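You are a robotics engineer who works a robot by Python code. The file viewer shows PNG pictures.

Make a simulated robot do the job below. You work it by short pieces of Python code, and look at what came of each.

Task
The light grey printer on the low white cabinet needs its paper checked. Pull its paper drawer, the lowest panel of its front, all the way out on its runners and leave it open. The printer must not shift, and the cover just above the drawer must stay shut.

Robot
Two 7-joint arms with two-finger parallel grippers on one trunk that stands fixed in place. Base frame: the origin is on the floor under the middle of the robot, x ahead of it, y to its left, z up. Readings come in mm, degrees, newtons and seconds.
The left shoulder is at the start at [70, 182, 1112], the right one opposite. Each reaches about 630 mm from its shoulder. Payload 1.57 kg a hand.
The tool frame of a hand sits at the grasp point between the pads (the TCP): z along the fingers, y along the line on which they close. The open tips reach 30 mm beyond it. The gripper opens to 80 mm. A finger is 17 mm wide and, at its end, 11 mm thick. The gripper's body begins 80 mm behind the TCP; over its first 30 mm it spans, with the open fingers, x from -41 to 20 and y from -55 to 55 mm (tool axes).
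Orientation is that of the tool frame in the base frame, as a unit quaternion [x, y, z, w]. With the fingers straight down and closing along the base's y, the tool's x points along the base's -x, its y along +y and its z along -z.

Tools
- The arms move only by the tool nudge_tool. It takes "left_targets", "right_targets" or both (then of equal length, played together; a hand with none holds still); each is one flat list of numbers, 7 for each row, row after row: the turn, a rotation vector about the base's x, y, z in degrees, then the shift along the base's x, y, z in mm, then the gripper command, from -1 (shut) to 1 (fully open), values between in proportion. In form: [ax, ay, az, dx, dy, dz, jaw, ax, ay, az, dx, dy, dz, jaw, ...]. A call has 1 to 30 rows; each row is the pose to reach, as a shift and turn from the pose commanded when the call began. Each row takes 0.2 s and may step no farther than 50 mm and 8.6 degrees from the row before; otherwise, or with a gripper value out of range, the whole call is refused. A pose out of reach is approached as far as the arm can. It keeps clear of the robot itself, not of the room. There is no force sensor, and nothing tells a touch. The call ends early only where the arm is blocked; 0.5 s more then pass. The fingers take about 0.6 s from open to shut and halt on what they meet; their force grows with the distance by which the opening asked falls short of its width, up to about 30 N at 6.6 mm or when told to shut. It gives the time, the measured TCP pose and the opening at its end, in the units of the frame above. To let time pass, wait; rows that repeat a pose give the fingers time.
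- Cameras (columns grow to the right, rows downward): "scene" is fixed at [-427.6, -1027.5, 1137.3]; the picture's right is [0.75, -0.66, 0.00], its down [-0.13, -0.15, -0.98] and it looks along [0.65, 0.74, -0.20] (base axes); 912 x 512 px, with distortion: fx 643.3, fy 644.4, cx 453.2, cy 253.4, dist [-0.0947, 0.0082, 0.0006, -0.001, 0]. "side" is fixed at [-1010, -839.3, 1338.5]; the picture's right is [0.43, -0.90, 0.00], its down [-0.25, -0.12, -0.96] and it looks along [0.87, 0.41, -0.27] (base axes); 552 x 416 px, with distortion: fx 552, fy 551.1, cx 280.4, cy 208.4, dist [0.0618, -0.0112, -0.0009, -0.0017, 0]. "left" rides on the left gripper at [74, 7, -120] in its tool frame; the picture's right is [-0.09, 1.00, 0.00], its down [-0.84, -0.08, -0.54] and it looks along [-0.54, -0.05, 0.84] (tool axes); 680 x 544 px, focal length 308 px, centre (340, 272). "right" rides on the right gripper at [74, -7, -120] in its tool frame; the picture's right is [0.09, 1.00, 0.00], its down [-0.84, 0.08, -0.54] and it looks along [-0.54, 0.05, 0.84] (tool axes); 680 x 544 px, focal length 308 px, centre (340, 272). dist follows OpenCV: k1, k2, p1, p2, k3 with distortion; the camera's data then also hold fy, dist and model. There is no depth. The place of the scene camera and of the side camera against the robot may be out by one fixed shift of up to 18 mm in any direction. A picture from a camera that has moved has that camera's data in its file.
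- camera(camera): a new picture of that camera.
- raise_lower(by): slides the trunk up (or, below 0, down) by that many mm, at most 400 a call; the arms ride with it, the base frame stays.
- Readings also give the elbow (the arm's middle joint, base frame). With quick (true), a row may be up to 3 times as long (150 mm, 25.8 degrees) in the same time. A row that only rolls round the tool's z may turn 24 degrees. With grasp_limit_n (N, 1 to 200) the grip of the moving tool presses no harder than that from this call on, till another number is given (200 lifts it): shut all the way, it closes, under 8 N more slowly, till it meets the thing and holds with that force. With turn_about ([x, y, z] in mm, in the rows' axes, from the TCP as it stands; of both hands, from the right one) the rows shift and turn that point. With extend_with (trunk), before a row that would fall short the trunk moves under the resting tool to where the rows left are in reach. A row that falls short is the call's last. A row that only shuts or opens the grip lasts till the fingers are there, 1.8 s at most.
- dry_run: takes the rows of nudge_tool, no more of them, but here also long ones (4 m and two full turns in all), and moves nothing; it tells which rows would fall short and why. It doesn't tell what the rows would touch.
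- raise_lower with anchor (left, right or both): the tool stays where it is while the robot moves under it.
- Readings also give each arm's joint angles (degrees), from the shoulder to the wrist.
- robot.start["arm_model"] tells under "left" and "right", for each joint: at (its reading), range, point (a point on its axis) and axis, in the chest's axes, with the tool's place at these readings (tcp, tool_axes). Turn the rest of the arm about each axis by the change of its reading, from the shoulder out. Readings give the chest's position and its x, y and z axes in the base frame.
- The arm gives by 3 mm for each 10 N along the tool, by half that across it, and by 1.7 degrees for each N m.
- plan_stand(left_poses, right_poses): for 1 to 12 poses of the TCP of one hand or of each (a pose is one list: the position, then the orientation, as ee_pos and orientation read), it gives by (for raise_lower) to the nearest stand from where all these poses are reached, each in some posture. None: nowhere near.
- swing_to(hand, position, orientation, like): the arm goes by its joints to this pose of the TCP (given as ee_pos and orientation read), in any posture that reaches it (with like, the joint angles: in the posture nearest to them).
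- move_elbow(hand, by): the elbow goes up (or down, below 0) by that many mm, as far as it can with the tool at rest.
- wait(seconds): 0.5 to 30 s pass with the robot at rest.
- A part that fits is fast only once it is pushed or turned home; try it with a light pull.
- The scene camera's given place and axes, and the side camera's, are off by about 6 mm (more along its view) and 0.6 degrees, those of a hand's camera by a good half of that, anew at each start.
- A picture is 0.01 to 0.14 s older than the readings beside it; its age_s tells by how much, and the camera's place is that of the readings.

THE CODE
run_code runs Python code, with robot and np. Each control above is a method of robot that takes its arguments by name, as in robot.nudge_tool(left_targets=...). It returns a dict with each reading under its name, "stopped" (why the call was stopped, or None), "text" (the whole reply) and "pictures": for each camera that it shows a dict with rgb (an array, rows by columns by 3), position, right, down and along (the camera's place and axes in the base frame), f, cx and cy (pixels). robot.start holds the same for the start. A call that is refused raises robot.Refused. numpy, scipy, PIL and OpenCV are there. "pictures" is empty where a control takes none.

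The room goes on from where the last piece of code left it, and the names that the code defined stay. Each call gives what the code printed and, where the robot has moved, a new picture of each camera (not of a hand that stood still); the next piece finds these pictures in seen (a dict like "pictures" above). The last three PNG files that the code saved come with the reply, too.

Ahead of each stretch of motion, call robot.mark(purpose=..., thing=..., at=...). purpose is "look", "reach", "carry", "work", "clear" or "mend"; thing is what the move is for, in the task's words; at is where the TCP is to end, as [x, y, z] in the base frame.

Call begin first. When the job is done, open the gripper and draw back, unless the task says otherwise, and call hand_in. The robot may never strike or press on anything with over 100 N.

Request:
begin()

```text
The code runs in /workdir/runs/start0.
t: 0.0
left_ee_pos: [275.3, -49.0, 1016.8]
left_orientation: [0.0, 1.0, 0.001, 0.0]
left_finger_gap: 80.1
left_joint angles: [104.5, -3.2, -74.5, 91.1, -74.8, 103.8, -81.9]
left_elbow: [275.6, 150.4, 1171.5]
right_ee_pos: [285.8, -379.2, 1031.4]
right_orientation: [-0.001, 1.0, 0.001, -0.001]
right_finger_gap: 80.1
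right_joint angles: [3.1, 108.3, 13.2, 95.3, 110.3, -103.7, 9.4]
right_elbow: [86.0, -386.2, 1186.6]
trunk travel left (down, up): [-750.0, 190.0]
chest position: [2.9, -2.9, 1113.2]
chest axes: [[1.0, 0.0, -0.002], [0.0, 1.0, 0.0022], [0.002, -0.0022, 1.0]]
at 0 s; pictures: scene, right, left, side
```

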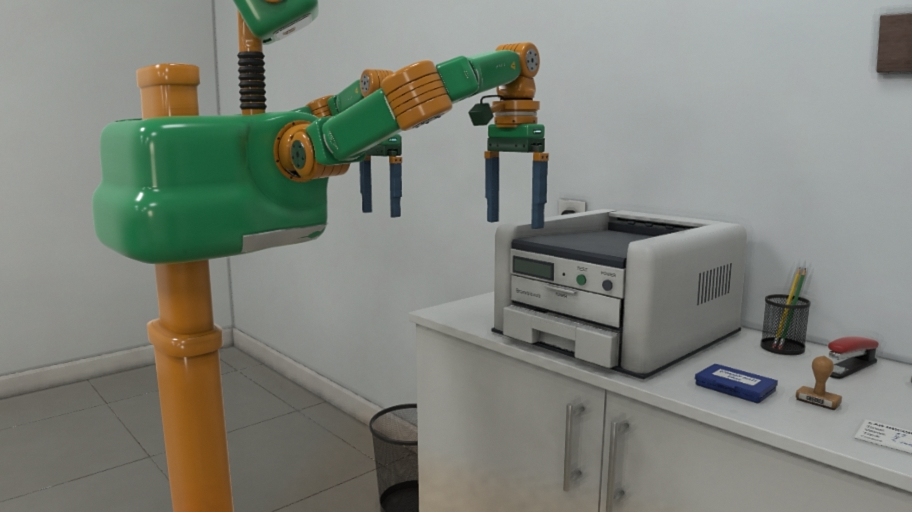

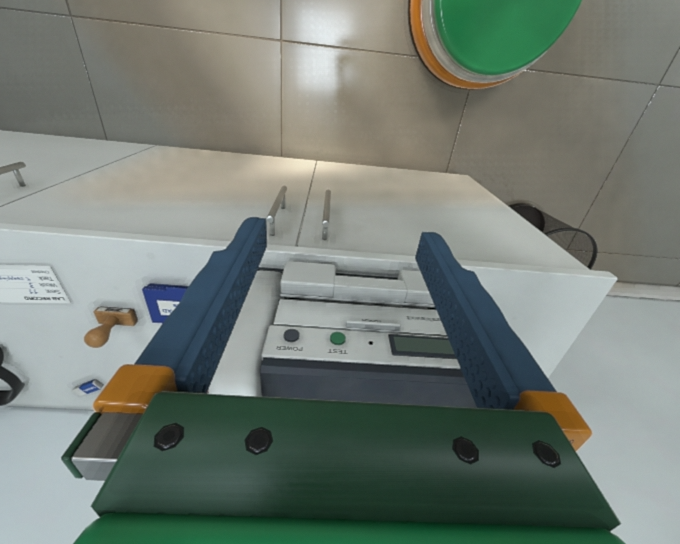

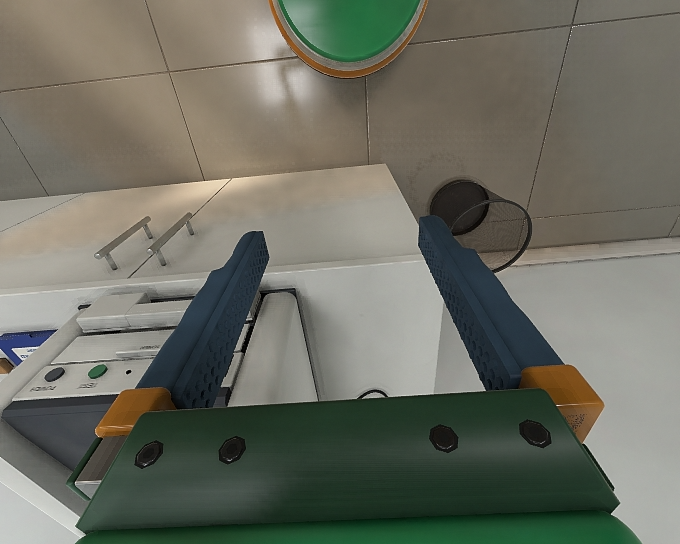

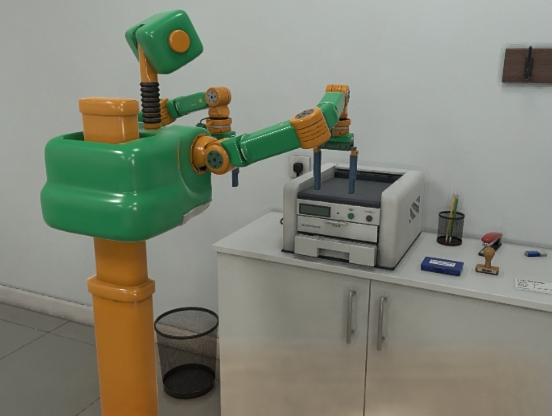

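```python
from PIL import Image
import cv2, json
S=robot.start
print(S.keys())
P=S['pictures']
for k,v in P.items():
    print(k,{a:(b if a!='rgb' else b.shape) for a,b in v.items()})
def crop(pic,box,s,name):
    im=Image.fromarray(pic['rgb']).crop(box); im=im.resize((int(im.width*s),int(im.height*s)),Image.BICUBIC); im.save(name)
crop(P['scene'],(480,220,680,400),6,'a.png')
crop(P['right'],(240,230,480,400),5,'b.png')
crop(P['left'],(0,250,330,430),4,'c.png')
print(S['arm_model'])
```

```text
dict_keys(['stopped', 'text', 't', 'left_ee_pos', 'left_orientation', 'left_finger_gap', 'left_joint angles', 'left_elbow', 'right_ee_pos', 'right_orientation', 'right_finger_gap', 'right_joint angles', 'right_elbow', 'trunk travel left (down, up)', 'chest position', 'chest axes', 'pictures', 'arm_model'])
scene {'position': array([ -427.6, -1027.5,  1137.3]), 'right': array([ 0.7505, -0.6609,  0.    ]), 'down': array([-0.1312, -0.1489, -0.9801]), 'along': array([ 0.6478,  0.7355, -0.1985]), 'f': 643.3, 'cx': 453.2, 'cy': 253.4, 'fy': 644.4, 'dist': array([-0.0947,  0.0082,  0.0006, -0.001 ,  0.    ]), 'model': 'radial', 'age_s': 0.032, 'rgb': (512, 912, 3)}
right {'position': array([ 211. , -386.6, 1152.3]), 'right': array([-0.0924,  0.9957,  0.0029]), 'down': array([0.8375, 0.0762, 0.5412]), 'along': array([ 0.5386,  0.0524, -0.8409]), 'f': 308.0, 'cx': 340.0, 'cy': 272.0, 'age_s': 0.041, 'rgb': (544, 680, 3)}
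left {'position': array([ 201.3,  -42.9, 1136.8]), 'right': array([ 9.070e-02,  9.959e-01, -2.000e-04]), 'down': array([ 0.8367, -0.0761,  0.5424]), 'along': array([ 0.5401, -0.0493, -0.8402]), 'f': 308.0, 'cx': 340.0, 'cy': 272.0, 'age_s': 0.032, 'rgb': (544, 680, 3)}
side {'position': array([-1010. ,  -839.3,  1338.5]), 'right': array([ 0.43  , -0.9028,  0.    ]), 'down': array([-0.2477, -0.118 , -0.9616]), 'along': array([ 0.8682,  0.4135, -0.2744]), 'f': 552.0, 'cx': 280.4, 'cy': 208.4, 'fy': 551.1, 'dist': array([ 0.0618, -0.0112, -0.0009, -0.0017,  0.    ]), 'model': 'radial', 'age_s': 0.044, 'rgb': (416, 552, 3)}
{'left': {'at': [104.55, -3.21, -74.55, 91.06, -74.83, 103.81, -81.89], 'range': [[-66.0, 170.0], [-23.0, 147.0], [-147.0, 147.0], [2.0, 144.0], [-164.0, 164.0], [-115.0, 115.0], [-172.0, 172.0]], 'point': [[67.8, 132.2, -0.3], [67.8, 184.4, -0.5], [131.1, 180.8, 16.1], [276.1, 150.8, 60.3], [288.8, 87.2, 81.6], [269.9, -44.5, 114.7], [270.1, -44.7, 59.7]], 'axis': [[0.0, -1.0, 0.0022], [-0.2531, 0.0021, 0.9674], [-0.9659, 0.0554, -0.2528], [0.2295, -0.2681, -0.9357], [0.1375, 0.9606, -0.2415], [0.99, -0.1408, 0.0035], [-0.0031, 0.0033, 1.0]], 'slides': [False, False, False, False, False, False, False], 'tcp': [270.6, -45.2, -95.3], 'tool_axes': [[-1.0, -0.0002, -0.0031], [-0.0002, 1.0, -0.0033], [0.0031, -0.0033, -1.0]]}, 'right': {'at': [3.08, 108.34, 13.18, 95.28, 110.27, -103.75, 9.36], 'range': [[-66.0, 170.0], [-23.0, 147.0], [-147.0, 147.0], [2.0, 144.0], [-164.0, 164.0], [-115.0, 115.0], [-172.0, 172.0]], 'point': [[67.8, -127.4, 0.2], [67.8, -179.6, 0.3], [66.6, -241.8, 21.1], [85.5, -385.2, 75.5], [148.8, -395.9, 98.5], [280.1, -374.0, 131.4], [280.3, -374.2, 76.4]], 'axis': [[0.0, -1.0, 0.0022], [-0.9984, -0.0001, -0.0557], [-0.0175, -0.9485, 0.3163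], [-0.2792, 0.3084, 0.9094], [0.9576, 0.1593, 0.2399], [0.1632, -0.9866, 0.0038], [0.003, -0.0034, -1.0]], 'slides': [False, False, False, False, False, False, False], 'tcp': [280.7, -374.7, -78.6], 'tool_axes': [[-1.0, -0.0006, -0.003], [-0.0006, 1.0, -0.0034], [0.003, -0.0034, -1.0]]}}
at 0 s; pictures: a.png, b.png, c.png
```

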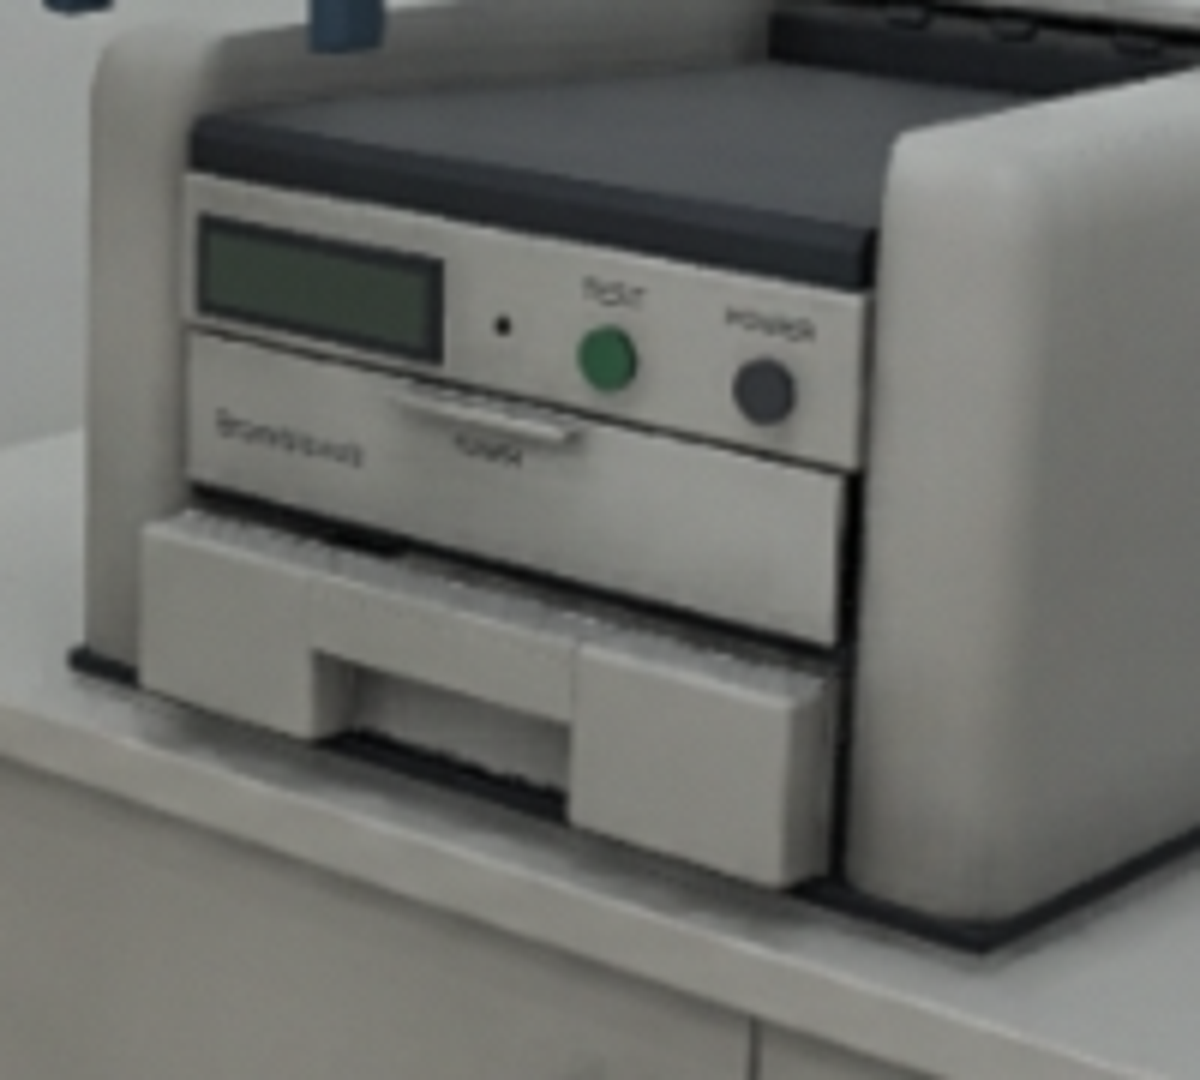

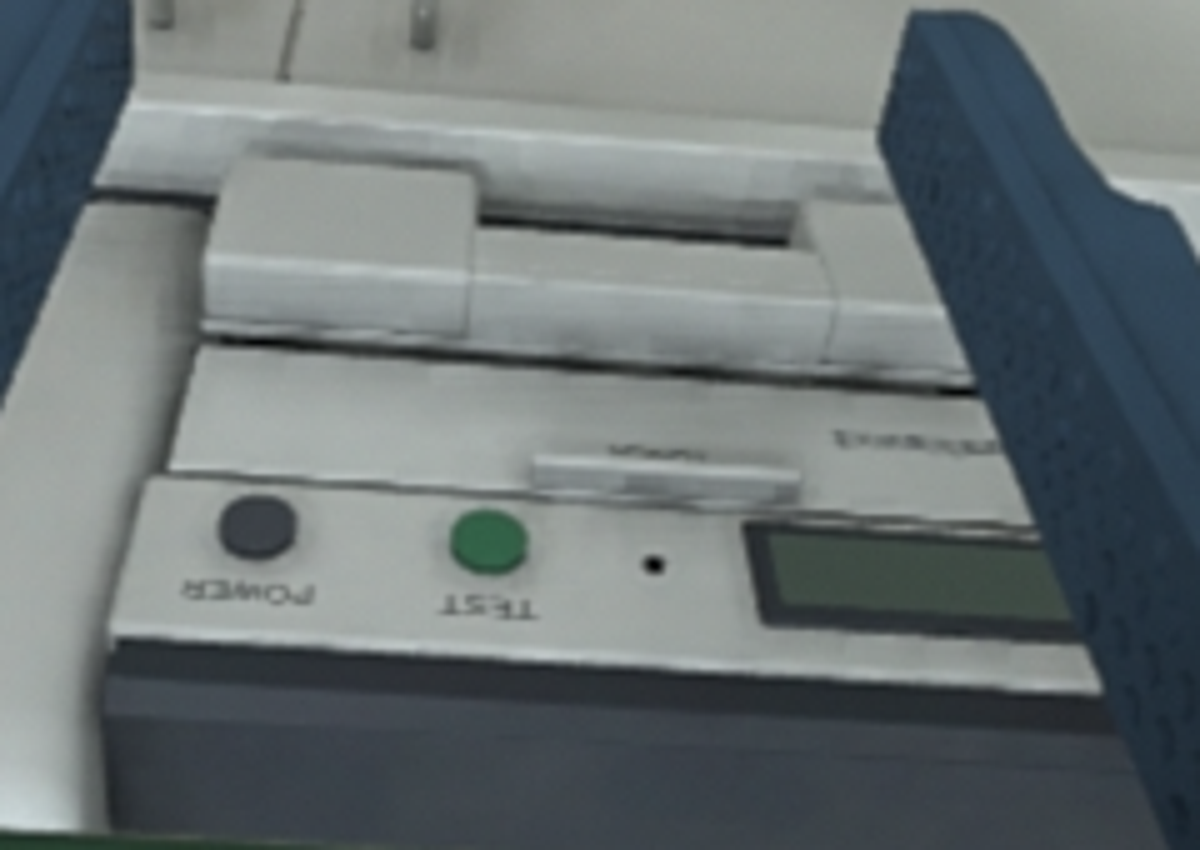

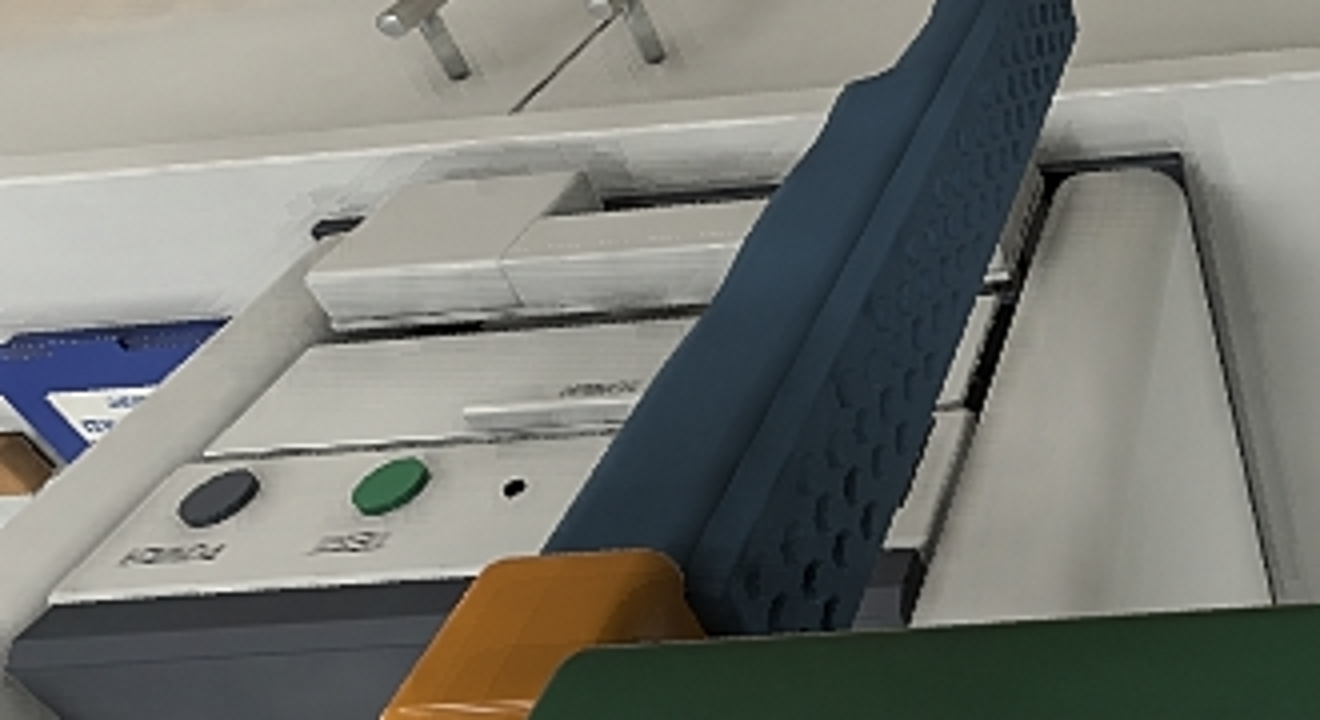

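```python
from scipy.spatial.transform import Rotation as R
from scipy.optimize import least_squares
def ray(pic,u,v):
    K=np.array([[pic['f'],0,pic['cx']],[0,pic.get('fy',pic['f']),pic['cy']],[0,0,1.]])
    d=pic.get('dist',np.zeros(5))
    x,y=cv2.undistortPoints(np.array([[[u,v]]],float),K,np.array(d,float))[0,0]
    r=x*pic['right']+y*pic['down']+pic['along']
    return np.array(pic['position'],float),r/np.linalg.norm(r)
def proj(pic,p):
    K=np.array([[pic['f'],0,pic['cx']],[0,pic.get('fy',pic['f']),pic['cy']],[0,0,1.]])
    d=pic.get('dist',np.zeros(5))
    q=(np.atleast_2d(np.array(p,float))-pic['position'])@np.array([pic['right'],pic['down'],pic['along']]).T
    return cv2.projectPoints(q,np.zeros(3),np.zeros(3),K,np.array(d,float))[0][:,0]
def tri(obs):
    A=np.zeros((3,3));b=np.zeros(3)
    for pic,u,v in obs:
        o,r=ray(pic,u,v);M=np.eye(3)-np.outer(r,r);A+=M;b+=M@o
    p=np.linalg.solve(A,b)
    return p,[np.round(proj(pic,p)[0]-[u,v],1) for pic,u,v in obs]
a=lambda x,y:(P['scene'],480+x/6-.5,220+y/6-.5)
b=lambda x,y:(P['right'],240+x/5-.5,230+y/5-.5)
c=lambda x,y:(P['left'],x/4-.5,250+y/4-.5)
pts={'green':[a(607,358),b(489,543),c(391,487)],
'power':[a(763,391),b(257,527),c(219,498)],
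'led':[a(503,325),b(654,565),c(514,488)],
'dr top right front':[a(790,708),b(205,256),c(306,276)],
'dr bot right front':[a(783,886),b(243,155),c(415,184)],
'notch R top front':[a(579,645),b(470,268),c(500,260)],
'notch R bot front':[a(570,825),b(476,172),c(583,171)],
'notch L top front':[a(310,572),b(832,302)],
'notch L bot front':[a(312,740),b(803,202)],
'bridge R low':[a(573,722),b(474,226),c(541,216)],
'bridge L low':[a(313,652),b(816,254)],
'dr top right back':[a(830,678),b(203,320),c(333,322)],
'cover top right':[a(840,476),b(168,468),c(205,455)],
'cover bot right':[a(835,642),b(200,346),c(312,346)],
'panel top right':[a(866,295),b(112,638),c(50,602)],
}
for k,o in pts.items():
    p,e=tri(o); print(k,p.round(1),e)
    if len(o)==3: print('    hands',tri(o[1:])[0].round(1),'  scene+right',tri(o[:2])[0].round(1))
crop(P['side'],(270,160,430,290),7,'d.png')
```

```text
green [ 472.3 -360.5  881. ] [array([ 6.1, -6.5]), array([ 3.5, -4.5]), array([ 4.4, -7.6])]
    hands [ 476.6 -364.4  886.7]   scene+right [ 474.2 -357.8  874.4]
power [ 471.9 -415.4  881.5] [array([ 6.1, -6.7]), array([ 4.1, -4.3]), array([ 4.2, -7.5])]
    hands [ 476.7 -419.6  886.6]   scene+right [ 471.7 -414.2  876.3]
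led [ 473.5 -320.7  883.5] [array([ 6.1, -6.2]), array([ 3.4, -4.6]), array([ 4.3, -7.6])]
    hands [ 477.8 -324.7  889.2]   scene+right [ 477.  -316.7  876. ]
dr top right front [ 455.2 -442.   796.6] [array([ 6.3, -5.9]), array([ 2.8, -3.1]), array([ 3.5, -5.9])]
    hands [ 458.7 -445.   802.5]   scene+right [ 455.1 -440.2  790.9]
dr bot right front [ 457.1 -440.4  740.9] [array([ 5.4, -4.7]), array([ 1.7, -1.9]), array([ 2.8, -5. ])]
    hands [ 459.3 -442.2  747.2]   scene+right [ 456.8 -438.5  735.5]
notch R top front [ 453.5 -368.9  796.9] [array([ 6. , -5.1]), array([ 2.4, -2.4]), array([ 3.3, -6.3])]
    hands [ 456.7 -371.9  802.9]   scene+right [ 454.  -366.1  790.5]
notch R bot front [ 455.  -368.5  741.5] [array([ 6.4, -5.4]), array([ 1.6, -2.6]), array([ 3.6, -5.9])]
    hands [ 457.1 -370.8  750.2]   scene+right [ 456.6 -364.4  733.2]
notch L top front [ 458.7 -258.6  786.5] [array([ 5.3, -1.3]), array([ 5.3, -4.7])]
notch L bot front [ 461.3 -257.8  729.5] [array([ 4.7, -1. ]), array([ 4.3, -3.7])]
bridge R low [ 454.1 -368.   772.8] [array([ 6.2, -5. ]), array([ 2.3, -3. ]), array([ 3.2, -5.4])]
    hands [ 457.3 -371.   778.9]   scene+right [ 455.3 -364.8  766.1]
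bridge L low [ 460.7 -258.5  759.4] [array([ 5.1, -1.2]), array([ 4.8, -4.2])]
dr top right back [ 474.8 -441.4  800.3] [array([ 6.1, -5.5]), array([ 3.3, -2.9]), array([ 2.7, -5.6])]
    hands [ 479.6 -445.6  804.1]   scene+right [ 473.7 -440.3  795.9]
cover top right [ 475.3 -440.2  860.5] [array([ 6. , -6.4]), array([ 4. , -3.7]), array([ 3.6, -6.8])]
    hands [ 480.2 -444.6  864.8]   scene+right [ 474.2 -439.3  855.9]
cover bot right [ 475.8 -441.2  811.1] [array([ 5.9, -5.8]), array([ 2.9, -2.9]), array([ 3.2, -5.9])]
    hands [ 479.5 -444.5  816.2]   scene+right [ 475.4 -439.7  806. ]
panel top right [ 476.4 -443.3  913.4] [array([ 5.4, -6.9]), array([ 4.3, -5. ]), array([ 4.6, -7.3])]
    hands [ 480.8 -447.3  918.3]   scene+right [ 476.1 -442.5  909. ]
at 0 s; pictures: d.png
```

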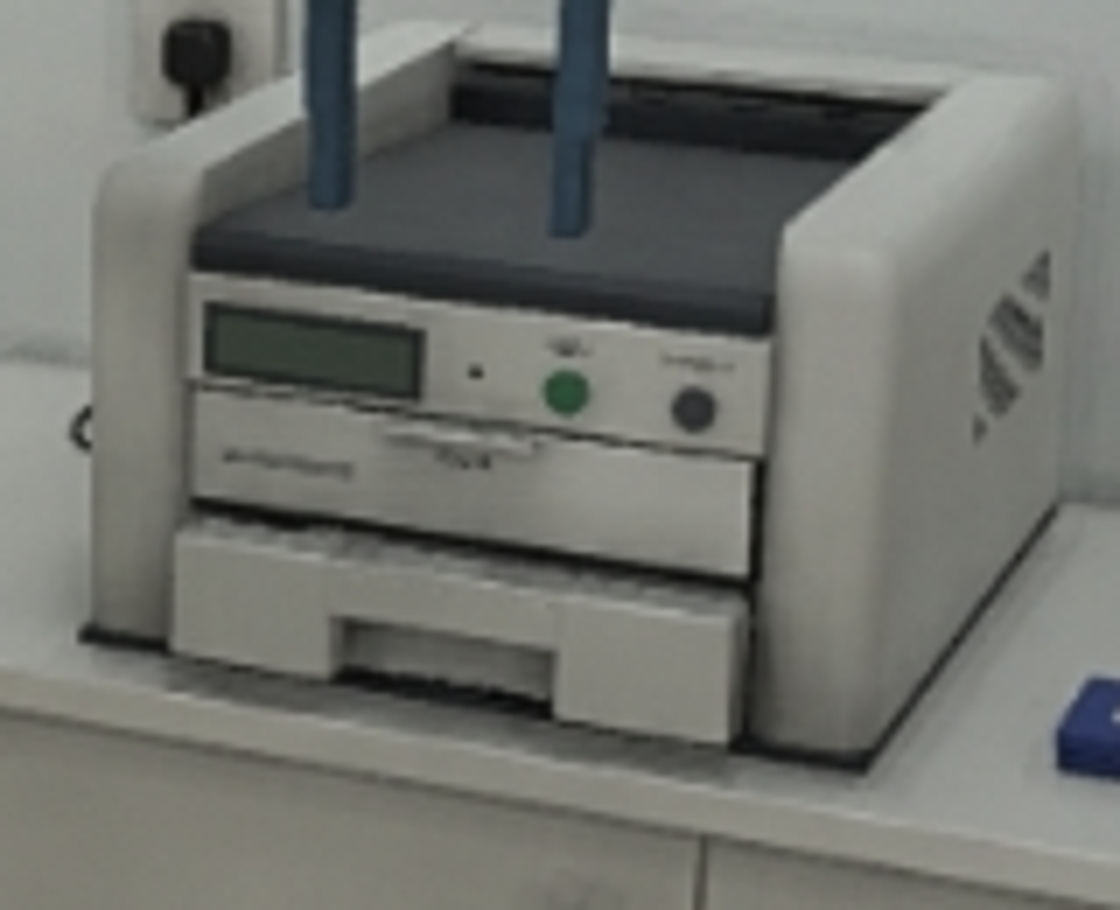

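```python
d=lambda x,y:(P['side'],270+x/7-.5,160+y/7-.5)
pts['green'].append(d(567,393));pts['power'].append(d(693,409));pts['led'].append(d(475,372))
pts['dr top right front'].append(d(730,615));pts['dr bot right front'].append(d(728,742))
pts['notch R bot front'].append(d(553,720));pts['notch L bot front'].append(d(331,678));pts['bridge R low'].append(d(555,650));pts['bridge L low'].append(d(331,617))
pts['cover top right'].append(d(752,462));pts['cover bot right'].append(d(748,577));pts['panel top right'].append(d(772,338))
pts['dr top left front']=[a(143,530),d(174,537)]
pts['dr bot left front']=[a(140,685),d(172,652)]
pts['base L front']=[a(70,658),d(82,634),c(1182,155)]
pts['base R front']=[a(985,948),d(866,768),c(313,230)]
pts['door gap top']=[a(755,1018),d(704,838),b(284,80),c(512,112)]
names=['scene','side','right','left']
def cam(pic,x):
    q=dict(pic);Rm=R.from_rotvec(np.radians(x[3:])).as_matrix()
    q['position']=pic['position']+x[:3]
    for k in('right','down','along'):q[k]=Rm@pic[k]
    return q
sig={'scene':(10,.5),'side':(10,.5),'right':(2.5,.3),'left':(2.5,.3)}
keys=list(pts)
nm=lambda pic:[n for n in names if P[n] is pic][0]
def res(x):
    C={n:cam(P[n],x[6*i:6*i+6]) for i,n in enumerate(names)}
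    r=[]
    for i,n in enumerate(names): r+=list(x[6*i:6*i+3]/sig[n][0])+list(x[6*i+3:6*i+6]/sig[n][1])
    for j,k in enumerate(keys):
        for pic,u,v in pts[k]: r+=list((proj(C[nm(pic)],x[24+3*j:27+3*j])[0]-[u,v])/.6)
    return np.array(r)
x0=np.r_[np.zeros(24),np.concatenate([tri(pts[k])[0] for k in keys])]
s=least_squares(res,x0,loss='soft_l1')
print(s.x[:24].reshape(4,6).round(2),s.cost)
W={k:s.x[24+3*j:27+3*j] for j,k in enumerate(keys)}
for k in keys:print(k,W[k].round(1))
C0={n:cam(P[n],s.x[6*i:6*i+6]) for i,n in enumerate(names)}
# check with the finger tips
for h in('left','right'):
    p=np.array(S[h+'_ee_pos']);Rm=R.from_quat(S[h+'_orientation'])
    for sg in(-1,1):
        t=p+Rm.apply([0,sg*45.5,30]);print(h,sg,proj(C0['scene'],t).round(1),proj(C0['side'],t).round(1))
crop(P['scene'],(340,160,580,250),5,'a.png')
def Rt(z,x):
    z=np.array(z,float);z/=np.linalg.norm(z);x=np.array(x,float);x-=z*(x@z);x/=np.linalg.norm(x)
    return R.from_matrix(np.c_[x,np.cross(z,x),z])
R0=R.from_quat(S['right_orientation']);p0=np.array(S['right_ee_pos'])
for sx in(1,-1):
    Rg=Rt([1,0,0],[0,sx,0]);rv=np.degrees((Rg*R0.inv()).as_rotvec())
    rows=[]
    for p in([350,-315,791],[444,-315,791],[350,-315,791],[250,-315,791],[180,-315,791],[120,-315,791]):
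        rows+=list(rv)+list(np.array(p)-p0)+[0]
    print(sx,rv,robot.dry_run(right_targets=rows)['text'])
    print(robot.plan_stand(right_poses=[list(p)+list(Rg.as_quat()) for p in([444,-315,791],[300,-315,791],[150,-315,791])])['text'])
```

```text
[[ 1.32 -2.11 12.32  0.57  0.03 -0.67]
 [ 0.79 -0.27  4.28  0.05 -0.24 -0.12]
 [-0.63  0.25  0.15  0.07 -0.3   0.33]
 [ 0.49 -0.1  -0.94 -0.03  0.15 -0.04]] 29.248729813113517
green [ 475.4 -362.6  887.8]
power [ 475.5 -417.5  887.7]
led [ 476.2 -322.8  890.7]
dr top right front [ 457.8 -442.7  804.3]
dr bot right front [ 459.4 -440.9  749. ]
notch R top front [ 455.8 -369.9  805.1]
notch R bot front [ 456.5 -369.2  750.7]
notch L top front [ 454.7 -268.4  806.7]
notch L bot front [ 457.7 -266.8  750.6]
bridge R low [ 456.  -368.9  781.3]
bridge L low [ 457.  -267.6  779.7]
dr top right back [ 477.9 -442.6  806.9]
cover top right [ 478.9 -442.1  866.5]
cover bot right [ 478.8 -442.5  817.7]
panel top right [ 480.7 -445.9  918.9]
dr top left front [ 457.  -192.8  804.2]
dr bot left front [ 456.6 -192.5  751.3]
base L front [ 476.6 -139.5  743.8]
base R front [ 477.9 -497.7  742.8]
door gap top [ 459.8 -432.9  701.2]
left -1 [[396.3 219.3]] [[235.4 187.6]]
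left 1 [[367.8 214.5]] [[207.3 184.2]]
right -1 [[538.7 231.1]] [[351.5 194.3]]
right 1 [[494.  224.4]] [[317.8 190.5]]
1 [ 69.22776112 -69.22776112 -69.50494935] every row is in reach
by: -100.0
-1 [-69.22776112 -69.50494935  69.22776112] right hand would fall short: row 1, 2 (row 1: joint 4 at its end (1 is at the shoulder); short by 164.0 mm and 77.0 degrees; another posture of the arm reaches the last pose; with extend_with the robot looks for a place from which the rows are in reach)
by: -100.0
at 0 s; pictures: scene, side, a.png
```

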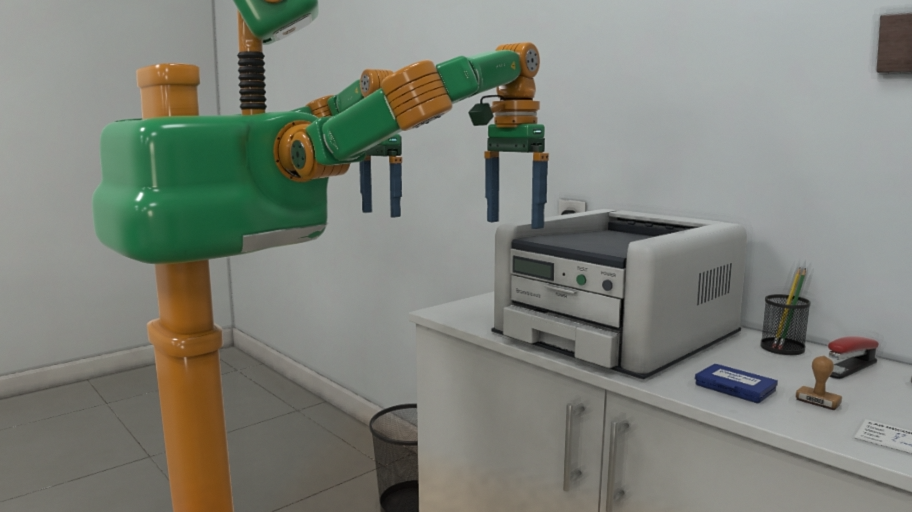

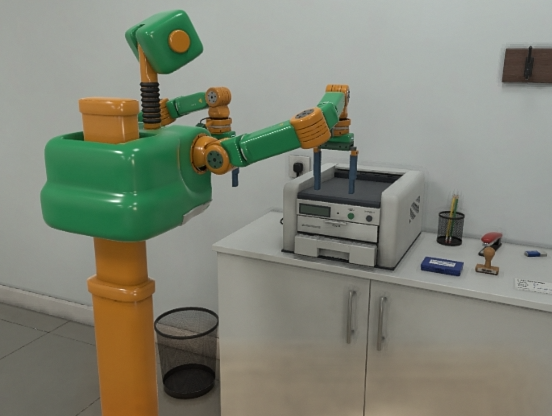

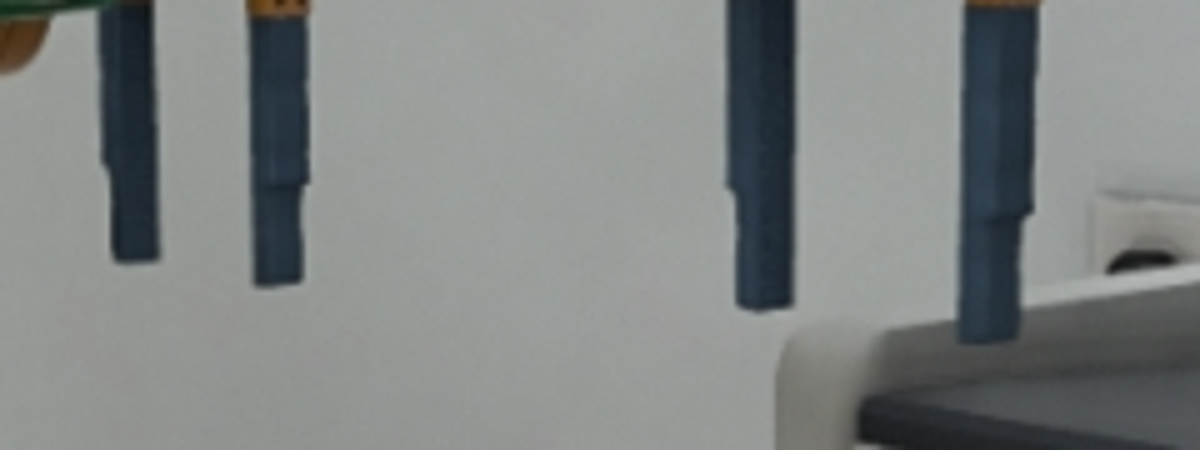

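```python
known=[]
def tip(r,h,sg):return np.array(r[h+'_ee_pos'])+R.from_quat(r[h+'_orientation']).apply([0,sg*45.5,30])
known=[('scene',tip(S,'left',1),366.7,211.7),('scene',tip(S,'left',-1),395.3,216.5),('scene',tip(S,'right',1),492.5,221.1),('scene',tip(S,'right',-1),537.3,227.9),('side',tip(S,'right',1),316.8,189.2),('side',tip(S,'right',-1),350.8,193.2)]
def res2(x):
    C={n:cam(P[n],x[6*i:6*i+6]) for i,n in enumerate(names)}
    return np.r_[res(x),np.concatenate([(proj(C[n],p)[0]-[u,v])/.6 for n,p,u,v in known])]
s=least_squares(res2,s.x,loss='soft_l1')
print(s.x[:24].reshape(4,6).round(2),s.cost)
W={k:s.x[24+3*j:27+3*j] for j,k in enumerate(keys)}
for k in keys:print(k,W[k].round(1))
C0={n:cam(P[n],s.x[6*i:6*i+6]) for i,n in enumerate(names)}
Rg=Rt([1,0,0],[0,1,0]);rv=np.degrees((Rg*R0.inv()).as_rotvec())
def ease(n,k=3):
    w=np.minimum(np.minimum(np.arange(1,n+1),np.arange(n,0,-1)),k).astype(float);return np.cumsum(w)/w.sum()
jaw=lambda g:g/40-1
pre=np.array([385,-317,790.])
rows=[]
for t in ease(18): rows+=list(rv*t)+list((pre-p0)*np.array([t*t,t,t]))+[1+(jaw(42)-1)*t]
print(robot.dry_run(right_targets=rows)['text'])
```

```text
[[ 1.67 -4.72  7.76  0.48 -0.07 -0.65]
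 [-0.1  -2.35  5.21 -0.03 -0.11 -0.13]
 [-0.12 -0.72 -2.4  -0.01 -0.27  0.16]
 [ 0.91 -0.24 -3.31 -0.01  0.17 -0.07]] 31.15480355694145
green [ 477.2 -364.6  883.7]
power [ 477.1 -419.7  883.7]
led [ 478.1 -324.6  886.5]
dr top right front [ 459.3 -445.1  799.8]
dr bot right front [ 460.9 -443.2  744.4]
notch R top front [ 457.4 -372.   800.6]
notch R bot front [ 458.2 -371.4  745.9]
notch L top front [ 456.8 -269.8  801.8]
notch L bot front [ 459.7 -268.5  745.7]
bridge R low [ 457.7 -371.   776.6]
bridge L low [ 459.1 -269.1  774.8]
dr top right back [ 479.4 -444.9  802.5]
cover top right [ 480.5 -444.4  862.3]
cover bot right [ 480.4 -444.9  813.3]
panel top right [ 482.2 -448.2  915. ]
dr top left front [ 459.3 -194.2  799.2]
dr bot left front [ 459.  -193.9  746.1]
base L front [ 479.1 -140.5  738.3]
base R front [ 479.6 -500.1  738.4]
door gap top [ 461.3 -435.4  696.3]
right hand would fall short: row 14, 15, 16, 17, 18 (row 14: joint 2, 3 at its end (1 is at the shoulder); short by 20.0 mm and 8.0 degrees; another posture of the arm reaches the last pose; with extend_with the robot looks for a place from which the rows are in reach)
at 0 s; pictures: scene, side
```

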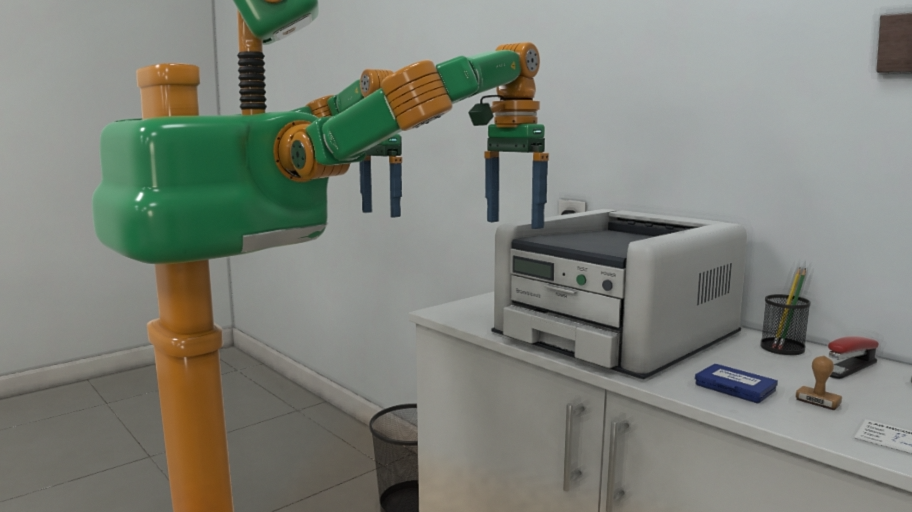

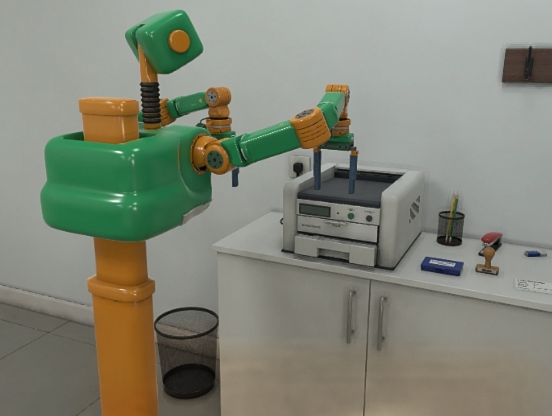

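```python
AM=S['arm_model']['right'];q0=np.array(AM['at']);lim=np.array(AM['range'])
ax=np.array(AM['axis']);ax/=np.linalg.norm(ax,axis=1)[:,None];pt=np.array(AM['point'])
ch=np.array(S['chest position']);CA=np.array(S['chest axes']).T
def fk(q,dz=0):
    Rm=np.eye(3);t=np.zeros(3);js=[]
    for i in range(7):
        js.append(Rm@pt[i]+t)
        Ri=R.from_rotvec(ax[i]*np.radians(q[i]-q0[i])).as_matrix()
        t=t+Rm@(pt[i]-Ri@pt[i]);Rm=Rm@Ri
    o=ch+[0,0,dz]
    return CA@(Rm@AM['tcp']+t)+o,CA@Rm@np.array(AM['tool_axes']).T,np.array(js)@CA.T+o
print(fk(q0)[0],fk(q0)[2][3])
def ik(p,Rd,qi,dz=0,w=.02):
    def f(q):
        pp,Rm,_=fk(q,dz);return np.r_[pp-p,np.degrees(R.from_matrix(Rd.as_matrix()@Rm.T).as_rotvec())*3,w*(q-qi)]
    s=least_squares(f,np.clip(qi,lim[:,0]+1,lim[:,1]-1),bounds=(lim[:,0],lim[:,1]));return s.x,np.linalg.norm(s.fun[:6])
rng=np.random.default_rng(0)
for sx in(1,-1):
  Rx=Rt([1,0,0],[0,sx,0])
  for x in(445,200):
    out=[]
    for i in range(25):
        q,e=ik(np.array([x,-319,788]),Rx,rng.uniform(lim[:,0],lim[:,1]),w=.002)
        if e<1: out.append((np.min(np.minimum(q-lim[:,0],lim[:,1]-q)),q))
    out.sort(key=lambda t:-t[0])
    print(sx,x)
    for m,q in out[:9]:print('  ',round(m),q.round(),fk(q)[2][3].round())
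```

```text
[ 283.4428  -377.42708 1033.21426] [  88.551   -388.2661  1187.68156]
1 445
   56 [  16.   47.  -68.   58.  -99.  -56. -101.] [ 124. -328.  958.]
   56 [ 12.  45. -58.  58.  74.  52.  80.] [ 116. -325.  952.]
   54 [   9.   44.  -52.   58. -110.  -50.  -99.] [ 111. -322.  948.]
   53 [  25.   48.  -87.   58.  -87.  -62. -101.] [ 141. -331.  967.]
   53 [  25.   48.  -87.   58.  -87.  -62. -101.] [ 141. -331.  967.]
   44 [  33.   48. -103.   58.  -78.  -68. -100.] [ 155. -330.  974.]
   43 [  34.   48. -104.   58.  103.   69.   80.] [ 157. -330.  975.]
   41 [ -3.  18.  11.  58. -17.  36. 122.] [  83. -253.  905.]
   31 [  1.   8.  29.  58. -47.  41. 137.] [  94. -225.  899.]
1 200
   22 [148. 125. 120.  74.  72.  92.  75.] [   5. -351.  988.]
   20 [-29.  56. -66.  74.  75.  95.  74.] [  12. -352.  987.]
   19 [ 144.  127.  128.   75. -112.  -89. -104.] [  -4. -347.  989.]
   18 [152. 124. 113.  74.  76.  95.  74.] [  14. -353.  987.]
   17 [-49.  10.  25.  74. -10.  65. 119.] [ -77. -228.  957.]
   16 [-21.  57. -79.  74.  81.  99.  73.] [  26. -355.  984.]
   13 [-53.  23.   6.  74.  15.  65. 103.] [ -75. -270.  974.]
   10 [-11.  58. -94.  74.  88. 105.  73.] [  42. -355.  980.]
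   8 [  -7.   57. -101.   74.  -89. -107. -107.] [  49. -355.  979.]
-1 445
   56 [ 17.  47. -70.  58. -98. -56.  79.] [ 126. -329.  958.]
   56 [  20.   48.  -77.   58.   87.   59. -101.] [ 132. -330.  962.]
   56 [ 21.  48. -78.  58. -92. -59.  79.] [ 133. -330.  963.]
   53 [  24.   48.  -85.   58.   92.   62. -101.] [ 139. -331.  966.]
   49 [ 30.  48. -96.  58. -81. -66.  79.] [ 150. -331.  972.]
   48 [ -3.  25.  -4.  58.   9.  35. -72.] [  82. -275.  914.]
   43 [ -3.  20.   6.  58.  -9.  35. -62.] [  82. -260.  908.]
   41 [ -3.  18.  10.  58. -15.  35. -59.] [  83. -254.  906.]
   31 [  1.   8.  30.  58. 131. -42. 138.] [  95. -223.  898.]
-1 200
   25 [ -35.   54.  -54.   75. -111.  -90.   76.] [  -2. -348.  989.]
   19 [-47.   6.  30.  75. -17.  66. -56.] [ -74. -217.  951.]
   19 [ 143.  127.  128.   75. -112.  -89.   76.] [  -5. -347.  989.]
   18 [-38.  -5.  50.  75. -42.  73. -42.] [ -52. -182.  931.]
   18 [-37.  -5.  51.  75. 137. -74. 139.] [ -50. -179.  930.]
   14 [-52.  17.  14.  75.   4.  64. -70.] [ -78. -252.  967.]
   14 [-52.  18.  13.  75.   6.  64. -71.] [ -78. -255.  968.]
   10 [-20. -13.  80.  75. -69.  90. -30.] [  -2. -155.  907.]
   10 [ 160.  122.  100.   75.  -98. -100.   73.] [  28. -355.  984.]
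at 0 s; pictures: none, as the robot has not moved
```

```python
def clear(q):
    p,Rm,js=fk(q)
    L=np.array([[x,y,z] for x in(-9,9) for y in(-52,52) for z in(30,-30)]+[[x,y,-80] for x in(-41,20) for y in(-55,55)]+[[95,-7,-120]])
    X=np.r_[p+L@Rm.T,js[3:]]
    def db(lo,hi):return np.linalg.norm(np.maximum(np.maximum(np.array(lo)-X,X-np.array(hi)),0),axis=1).min()
    return min(db([457,-505,730],[900,-135,975]),db([420,-1500,0],[900,80,738])),np.linalg.norm(X-np.array([275,-49,1080]),axis=1).min()
for x in(385,340):
  for sx,g in((1,[0,50,-60,70,75,60,78]),(-1,[0,50,-60,70,75,60,-101]),(1,[0,50,-60,70,-100,-60,-101]),(-1,[0,50,-60,70,-100,-60,79]),(-1,[-10,10,25,70,140,-45,130])):
    q,e=ik(np.array([x,-319,788]),Rt([1,0,0],[0,sx,0]),np.array(g,float))
    T=np.linspace(0,1,21);Q=[q0+(q-q0)*t for t in T];X=np.array([fk(k)[0] for k in Q]);cl=np.array([clear(k) for k in Q])
    print(x,sx,q.round(),round(e,1),'len',np.linalg.norm(np.diff(X,axis=0),axis=1).sum().round(),'clear',cl.min(0).round());print(X[::4].round().tolist())
# Cartesian variants
for sx in(1,-1):
  Rx=Rt([1,0,0],[0,sx,0]);rvx=np.degrees((Rx*R0.inv()).as_rotvec())
  for name,f in(('lin',lambda t:(t,[t,t,t])),('rot first',lambda t:(1-(1-t)**1.5,[t,t,t**1.5])),('down first',lambda t:(t**1.4,[t,t,1-(1-t)**1.5])),('x first',lambda t:(t,[1-(1-t)**2,t,t]))):
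    rows=[]
    for t in ease(24):
        r_,s_=f(min(t,1));rows+=list(rvx*r_)+list((np.array([385,-319,788])-p0)*np.array(s_))+[0]
    for xx in(445,350,250,180):rows+=list(rvx)+list(np.array([xx,-319,788])-p0)+[0]
    print(sx,name,robot.dry_run(right_targets=rows)['text'][:230])
```

```text
385 1 [ -1.  53. -58.  71.  78.  61.  75.] 0.0 len 400.0 clear [  0. 276.]
[[283.0, -377.0, 1033.0], [366.0, -397.0, 952.0], [418.0, -418.0, 880.0], [435.0, -419.0, 821.0], [423.0, -385.0, 788.0], [385.0, -319.0, 788.0]]
385 -1 [  -1.   53.  -58.   71.   78.   61. -105.] 0.0 len 400.0 clear [  0. 276.]
[[283.0, -377.0, 1033.0], [366.0, -397.0, 952.0], [418.0, -418.0, 880.0], [435.0, -419.0, 821.0], [423.0, -385.0, 788.0], [385.0, -319.0, 788.0]]
385 1 [  -0.   53.  -59.   71. -101.  -61. -105.] 0.0 len 675.0 clear [  5. 276.]
[[283.0, -377.0, 1033.0], [278.0, -523.0, 965.0], [262.0, -617.0, 942.0], [301.0, -624.0, 933.0], [375.0, -520.0, 882.0], [385.0, -319.0, 788.0]]
385 -1 [  -0.   53.  -59.   71. -101.  -61.   75.] 0.0 len 675.0 clear [  5. 276.]
[[283.0, -377.0, 1033.0], [278.0, -523.0, 965.0], [262.0, -617.0, 942.0], [301.0, -624.0, 933.0], [375.0, -520.0, 882.0], [385.0, -319.0, 788.0]]
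385 -1 [-15.   8.  27.  71. 143. -41. 135.] 0.0 len 348.0 clear [  0. 249.]
[[283.0, -377.0, 1033.0], [331.0, -324.0, 986.0], [373.0, -290.0, 966.0], [404.0, -292.0, 942.0], [412.0, -313.0, 885.0], [385.0, -319.0, 788.0]]
340 1 [ -9.  56. -58.  77.  79.  68.  73.] 0.0 len 407.0 clear [  0. 276.]
[[283.0, -377.0, 1033.0], [366.0, -394.0, 947.0], [412.0, -411.0, 871.0], [420.0, -410.0, 812.0], [395.0, -377.0, 782.0], [340.0, -319.0, 788.0]]
340 -1 [  -9.   56.  -58.   77.   79.   68. -107.] 0.0 len 407.0 clear [  0. 276.]
[[283.0, -377.0, 1033.0], [366.0, -394.0, 947.0], [412.0, -411.0, 871.0], [420.0, -410.0, 812.0], [395.0, -377.0, 782.0], [340.0, -319.0, 788.0]]
340 1 [  -8.   56.  -60.   77. -100.  -69. -107.] 0.0 len 660.0 clear [ 40. 276.]
[[283.0, -377.0, 1033.0], [270.0, -521.0, 962.0], [249.0, -613.0, 941.0], [283.0, -620.0, 931.0], [346.0, -517.0, 877.0], [340.0, -319.0, 788.0]]
340 -1 [  -9.   56.  -60.   77. -100.  -69.   73.] 0.0 len 660.0 clear [ 40. 276.]
[[283.0, -377.0, 1033.0], [270.0, -521.0, 962.0], [249.0, -613.0, 941.0], [283.0, -619.0, 931.0], [346.0, -517.0, 877.0], [340.0, -319.0, 788.0]]
340 -1 [-24.   6.  30.  77. 144. -45. 135.] 0.0 len 343.0 clear [ 16. 242.]
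[[283.0, -377.0, 1033.0], [324.0, -318.0, 979.0], [357.0, -279.0, 955.0], [380.0, -276.0, 931.0], [380.0, -301.0, 878.0], [340.0, -319.0, 788.0]]
1 lin every row is in reach
1 rot first every row is in reach
1 down first every row is in reach
1 x first every row is in reach
-1 lin right hand would fall short: row 11, 12, 13, 14 (row 11: joint 4 at its end (1 is at the shoulder); short by 9.0 mm and 4.0 degrees; another posture of the arm reaches the last pose; with extend_with the robot looks for a place fr
-1 rot first right hand would fall short: row 8, 9, 10, 11, 12, 13, 14, 15, 16, 17, 18, 19, 20, 21, 22, 23, 24, 25, 26, 27, 28 (row 8: joint 4 at its end (1 is at the shoulder); short by 5.0 mm and 3.0 degrees; another posture of the arm reach
-1 down first every row is in reach
-1 x first every row is in reach
at 0 s; pictures: scene, side
```

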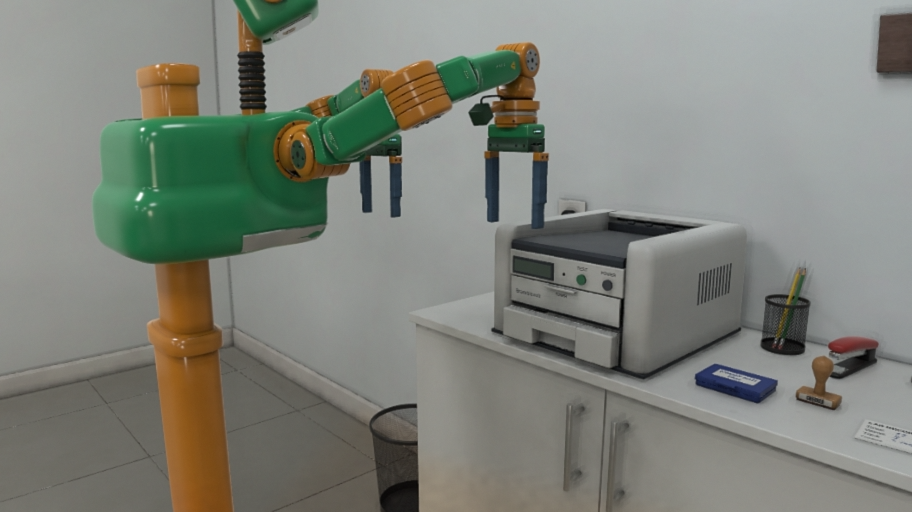

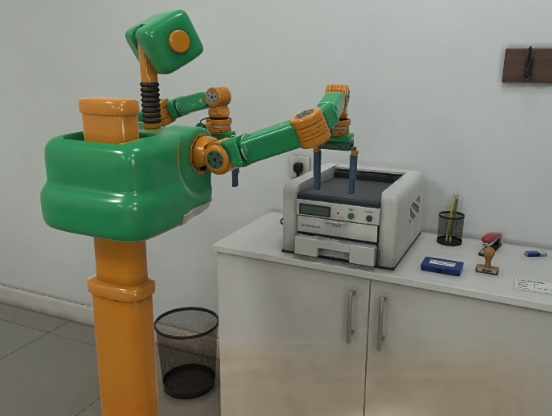

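```python
def onplane(pic,u,v,axis,val):
    o,r=ray(pic,u,v);return o+r*(val-o[axis])/r[axis]
print('top edge',onplane(C0['right'],*b(500,135)[1:],2,735).round(),onplane(C0['left'],*c(700,125)[1:],2,735).round(),onplane(C0['scene'],*a(500,905)[1:],2,735).round())
pre=np.array([385,-319,788.])
def path(f,n):
    rows=[]
    for t in ease(n):
        t=min(t,1);r_,s_=f(t);rows.append(list(rv*r_)+list((pre-p0)*np.array(s_))+[1+(jaw(42)-1)*t])
    return np.array(rows)
V={'lin':lambda t:(t,[t,t,t]),'mix':lambda t:(t**1.2,[1-(1-t)**1.6,t**1.5,1-(1-t)**1.4]),'mix2':lambda t:(t,[1-(1-t)**2,t**2,1-(1-t)**1.5])}
for k,f in V.items():
    rows=path(f,20);q=q0.copy();print(k,np.abs(np.linalg.norm(np.diff(rows[:,:3],axis=0),axis=1)).max())
    for i,r_ in enumerate(rows):
        q,e=ik(p0+r_[3:6],R.from_rotvec(np.radians(r_[:3]))*R0,q)
        if i%3==1:print('  ',q.round(),round(e,1),fk(q)[2][3].round(),fk(q)[2][5].round(),round(clear(q)[0]))
    ext=[list(rv)+list(np.array([xx,-319,788])-p0)+[0] for xx in(445,350,250,180)]
    print(robot.dry_run(right_targets=np.r_[rows,ext].ravel().tolist())['text'])
```

```text
top edge [ 451. -364.  735.] [ 449. -326.  735.] [ 413. -382.  735.]
lin 6.670347086384457
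   [   9.  101.   10.   96.  107. -103.   13.] 0.0 [  86. -396. 1161.] [ 277. -390. 1227.] 152
   [ 38. 111. -39. 103. 120. -71.  13.] 0.0 [  45. -392. 1174.] [ 246. -413. 1172.] 120
   [ 47. 114. -66. 109. 132. -42.   6.] 0.0 [  25. -390. 1168.] [ 214. -422. 1103.] 93
   [  70.  111. -102.  111.  154.  -20.  -16.] 0.0 [  16. -395. 1128.] [ 187. -415. 1022.] 72
   [ 115.  118. -147.  109.  164.  -13.  -31.] 15.5 [  -4. -381. 1058.] [ 171. -392.  956.] 59
   [ 114.  120. -147.  114.  164.   -5.  -20.] 78.8 [ -12. -378. 1056.] [ 165. -377.  957.] 56
   [  42.   50. -133.   71.  117.   89.   79.] 0.0 [ 162. -340.  989.] [ 175. -319.  788.] 5
right hand would fall short: row 15, 16, 17, 18, 19, 20, 21, 22, 23, 24 (row 15: joint 2, 3 at its end (1 is at the shoulder); short by 12.0 mm and 5.0 degrees; another posture of the arm reaches the last pose; with extend_with the robot looks for a place from which the rows are in reach)
mix 7.866133798913876
   [   2.  105.   12.   95.  108. -100.   10.] 0.0 [  90. -393. 1173.] [ 287. -387. 1222.] 151
   [   1.   77.   25.   98.   89. -104.   18.] 0.0 [  92. -397. 1072.] [ 274. -410. 1161.] 114
   [ -8.  57.  37. 101.  80. -95.  18.] 0.0 [  74. -373. 1003.] [ 249. -425. 1090.] 82
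   [-13.  38.  42. 101.  76. -80.  15.] 0.0 [  51. -328.  949.] [ 220. -425. 1008.] 56
   [-13.  19.  44.  95.  79. -66.   4.] 0.0 [  42. -268.  912.] [ 193. -403.  920.] 40
   [ -7.   2.  50.  82.  92. -58. -15.] 0.0 [  57. -208.  895.] [ 177. -359.  835.] 16
   [ -2.  -6.  56.  71. 104. -59. -30.] 0.0 [  76. -177.  893.] [ 175. -319.  788.] 5
every row is in reach
mix2 6.670347086384457
   [   6.  102.   11.   95.  107. -101.   12.] 0.0 [  88. -396. 1163.] [ 282. -393. 1220.] 147
   [ 30. 106. -35.  97. 118. -68.  10.] 0.0 [  63. -396. 1163.] [ 263. -424. 1150.] 103
   [ 36. 106. -61.  99. 135. -39.  -0.] 0.0 [  56. -398. 1152.] [ 238. -437. 1070.] 70
   [  86.  100. -121.   97.  164.  -22.  -28.] 0.1 [  49. -401. 1103.] [ 212. -430.  986.] 47
   [ 112.  108. -147.  105.  164.   -9.  -24.] 41.7 [  26. -394. 1075.] [ 194. -399.  961.] 42
   [  54.   60. -141.   79.  107.   78.   75.] 0.1 [ 157. -366. 1028.] [ 178. -358.  827.] 13
   [  42.   50. -133.   71.  117.   89.   79.] 0.0 [ 162. -339.  989.] [ 175. -319.  788.] 5
right hand would fall short: row 14, 15, 16, 17, 18, 19, 20, 21, 22, 23, 24 (row 14: joint 2, 3 at its end (1 is at the shoulder); short by 10.0 mm and 5.0 degrees; another posture of the arm reaches the last pose; with extend_with the robot looks for a place from which the rows are in reach)
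at 0 s; pictures: scene, side
```

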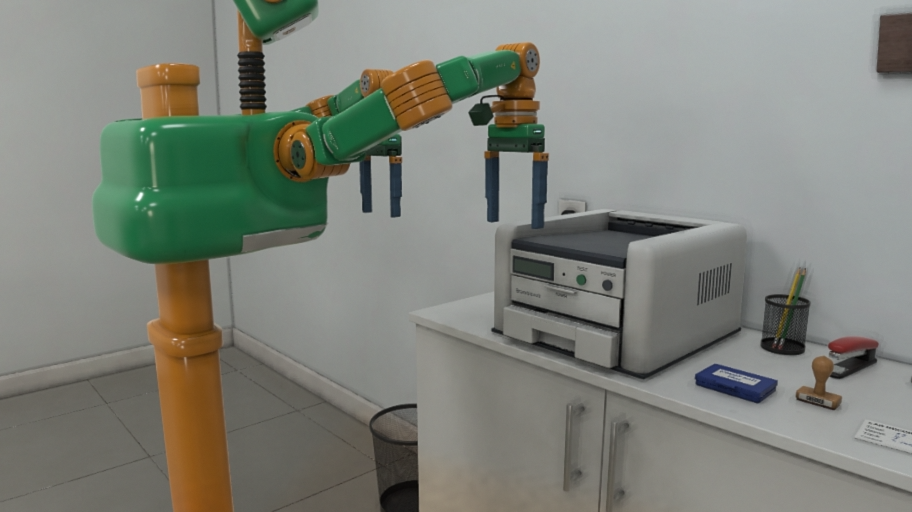

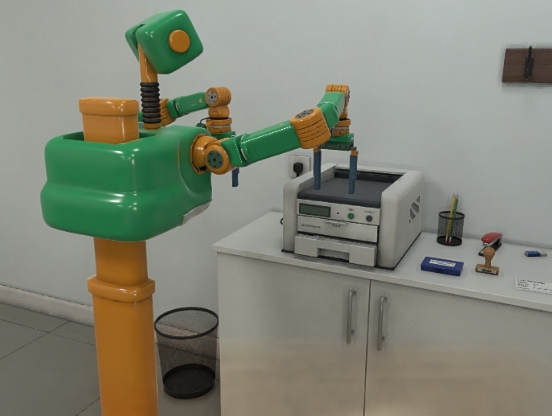

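```python
rows=path(V['mix'],20)
ext=[list(rv)+list(np.array([xx,-319,788])-p0)+[0] for xx in(446,400,350,300,260,220,180,140,100)]
dr=robot.dry_run(right_targets=np.r_[rows,ext].ravel().tolist())['text'];print(dr)
if 'every row' in dr:
    robot.mark(purpose='reach',thing='paper drawer',at=pre.tolist())
    r=robot.nudge_tool(right_targets=rows.ravel().tolist());print(r['text'])
    cmd=pre.copy();r1=r
```

```text
every row is in reach
t: 4.6
left_ee_pos: [275.2, -49.2, 1016.7]
left_orientation: [0.0, 1.0, 0.001, 0.0]
left_finger_gap: 80.1
left_joint angles: [104.5, -3.5, -74.7, 90.6, -74.9, 103.8, -82.0]
left_elbow: [276.8, 146.3, 1175.3]
right_ee_pos: [383.4, -317.4, 789.0]
right_orientation: [0.504, 0.5, 0.498, 0.498]
right_finger_gap: 42.1
right_joint angles: [-3.6, -6.4, 54.2, 73.0, 105.6, -57.4, -29.0]
right_elbow: [71.5, -176.1, 891.7]
right joints allow a turn about the tool's z of: [230.0, -140.0]
trunk travel left (down, up): [-750.0, 190.0]
chest position: [2.4, -1.5, 1112.6]
chest axes: [[1.0, 0.0, -0.0017], [0.0, 1.0, 0.0014], [0.0017, -0.0014, 1.0]]
at 5 s; pictures: scene, right, side
```

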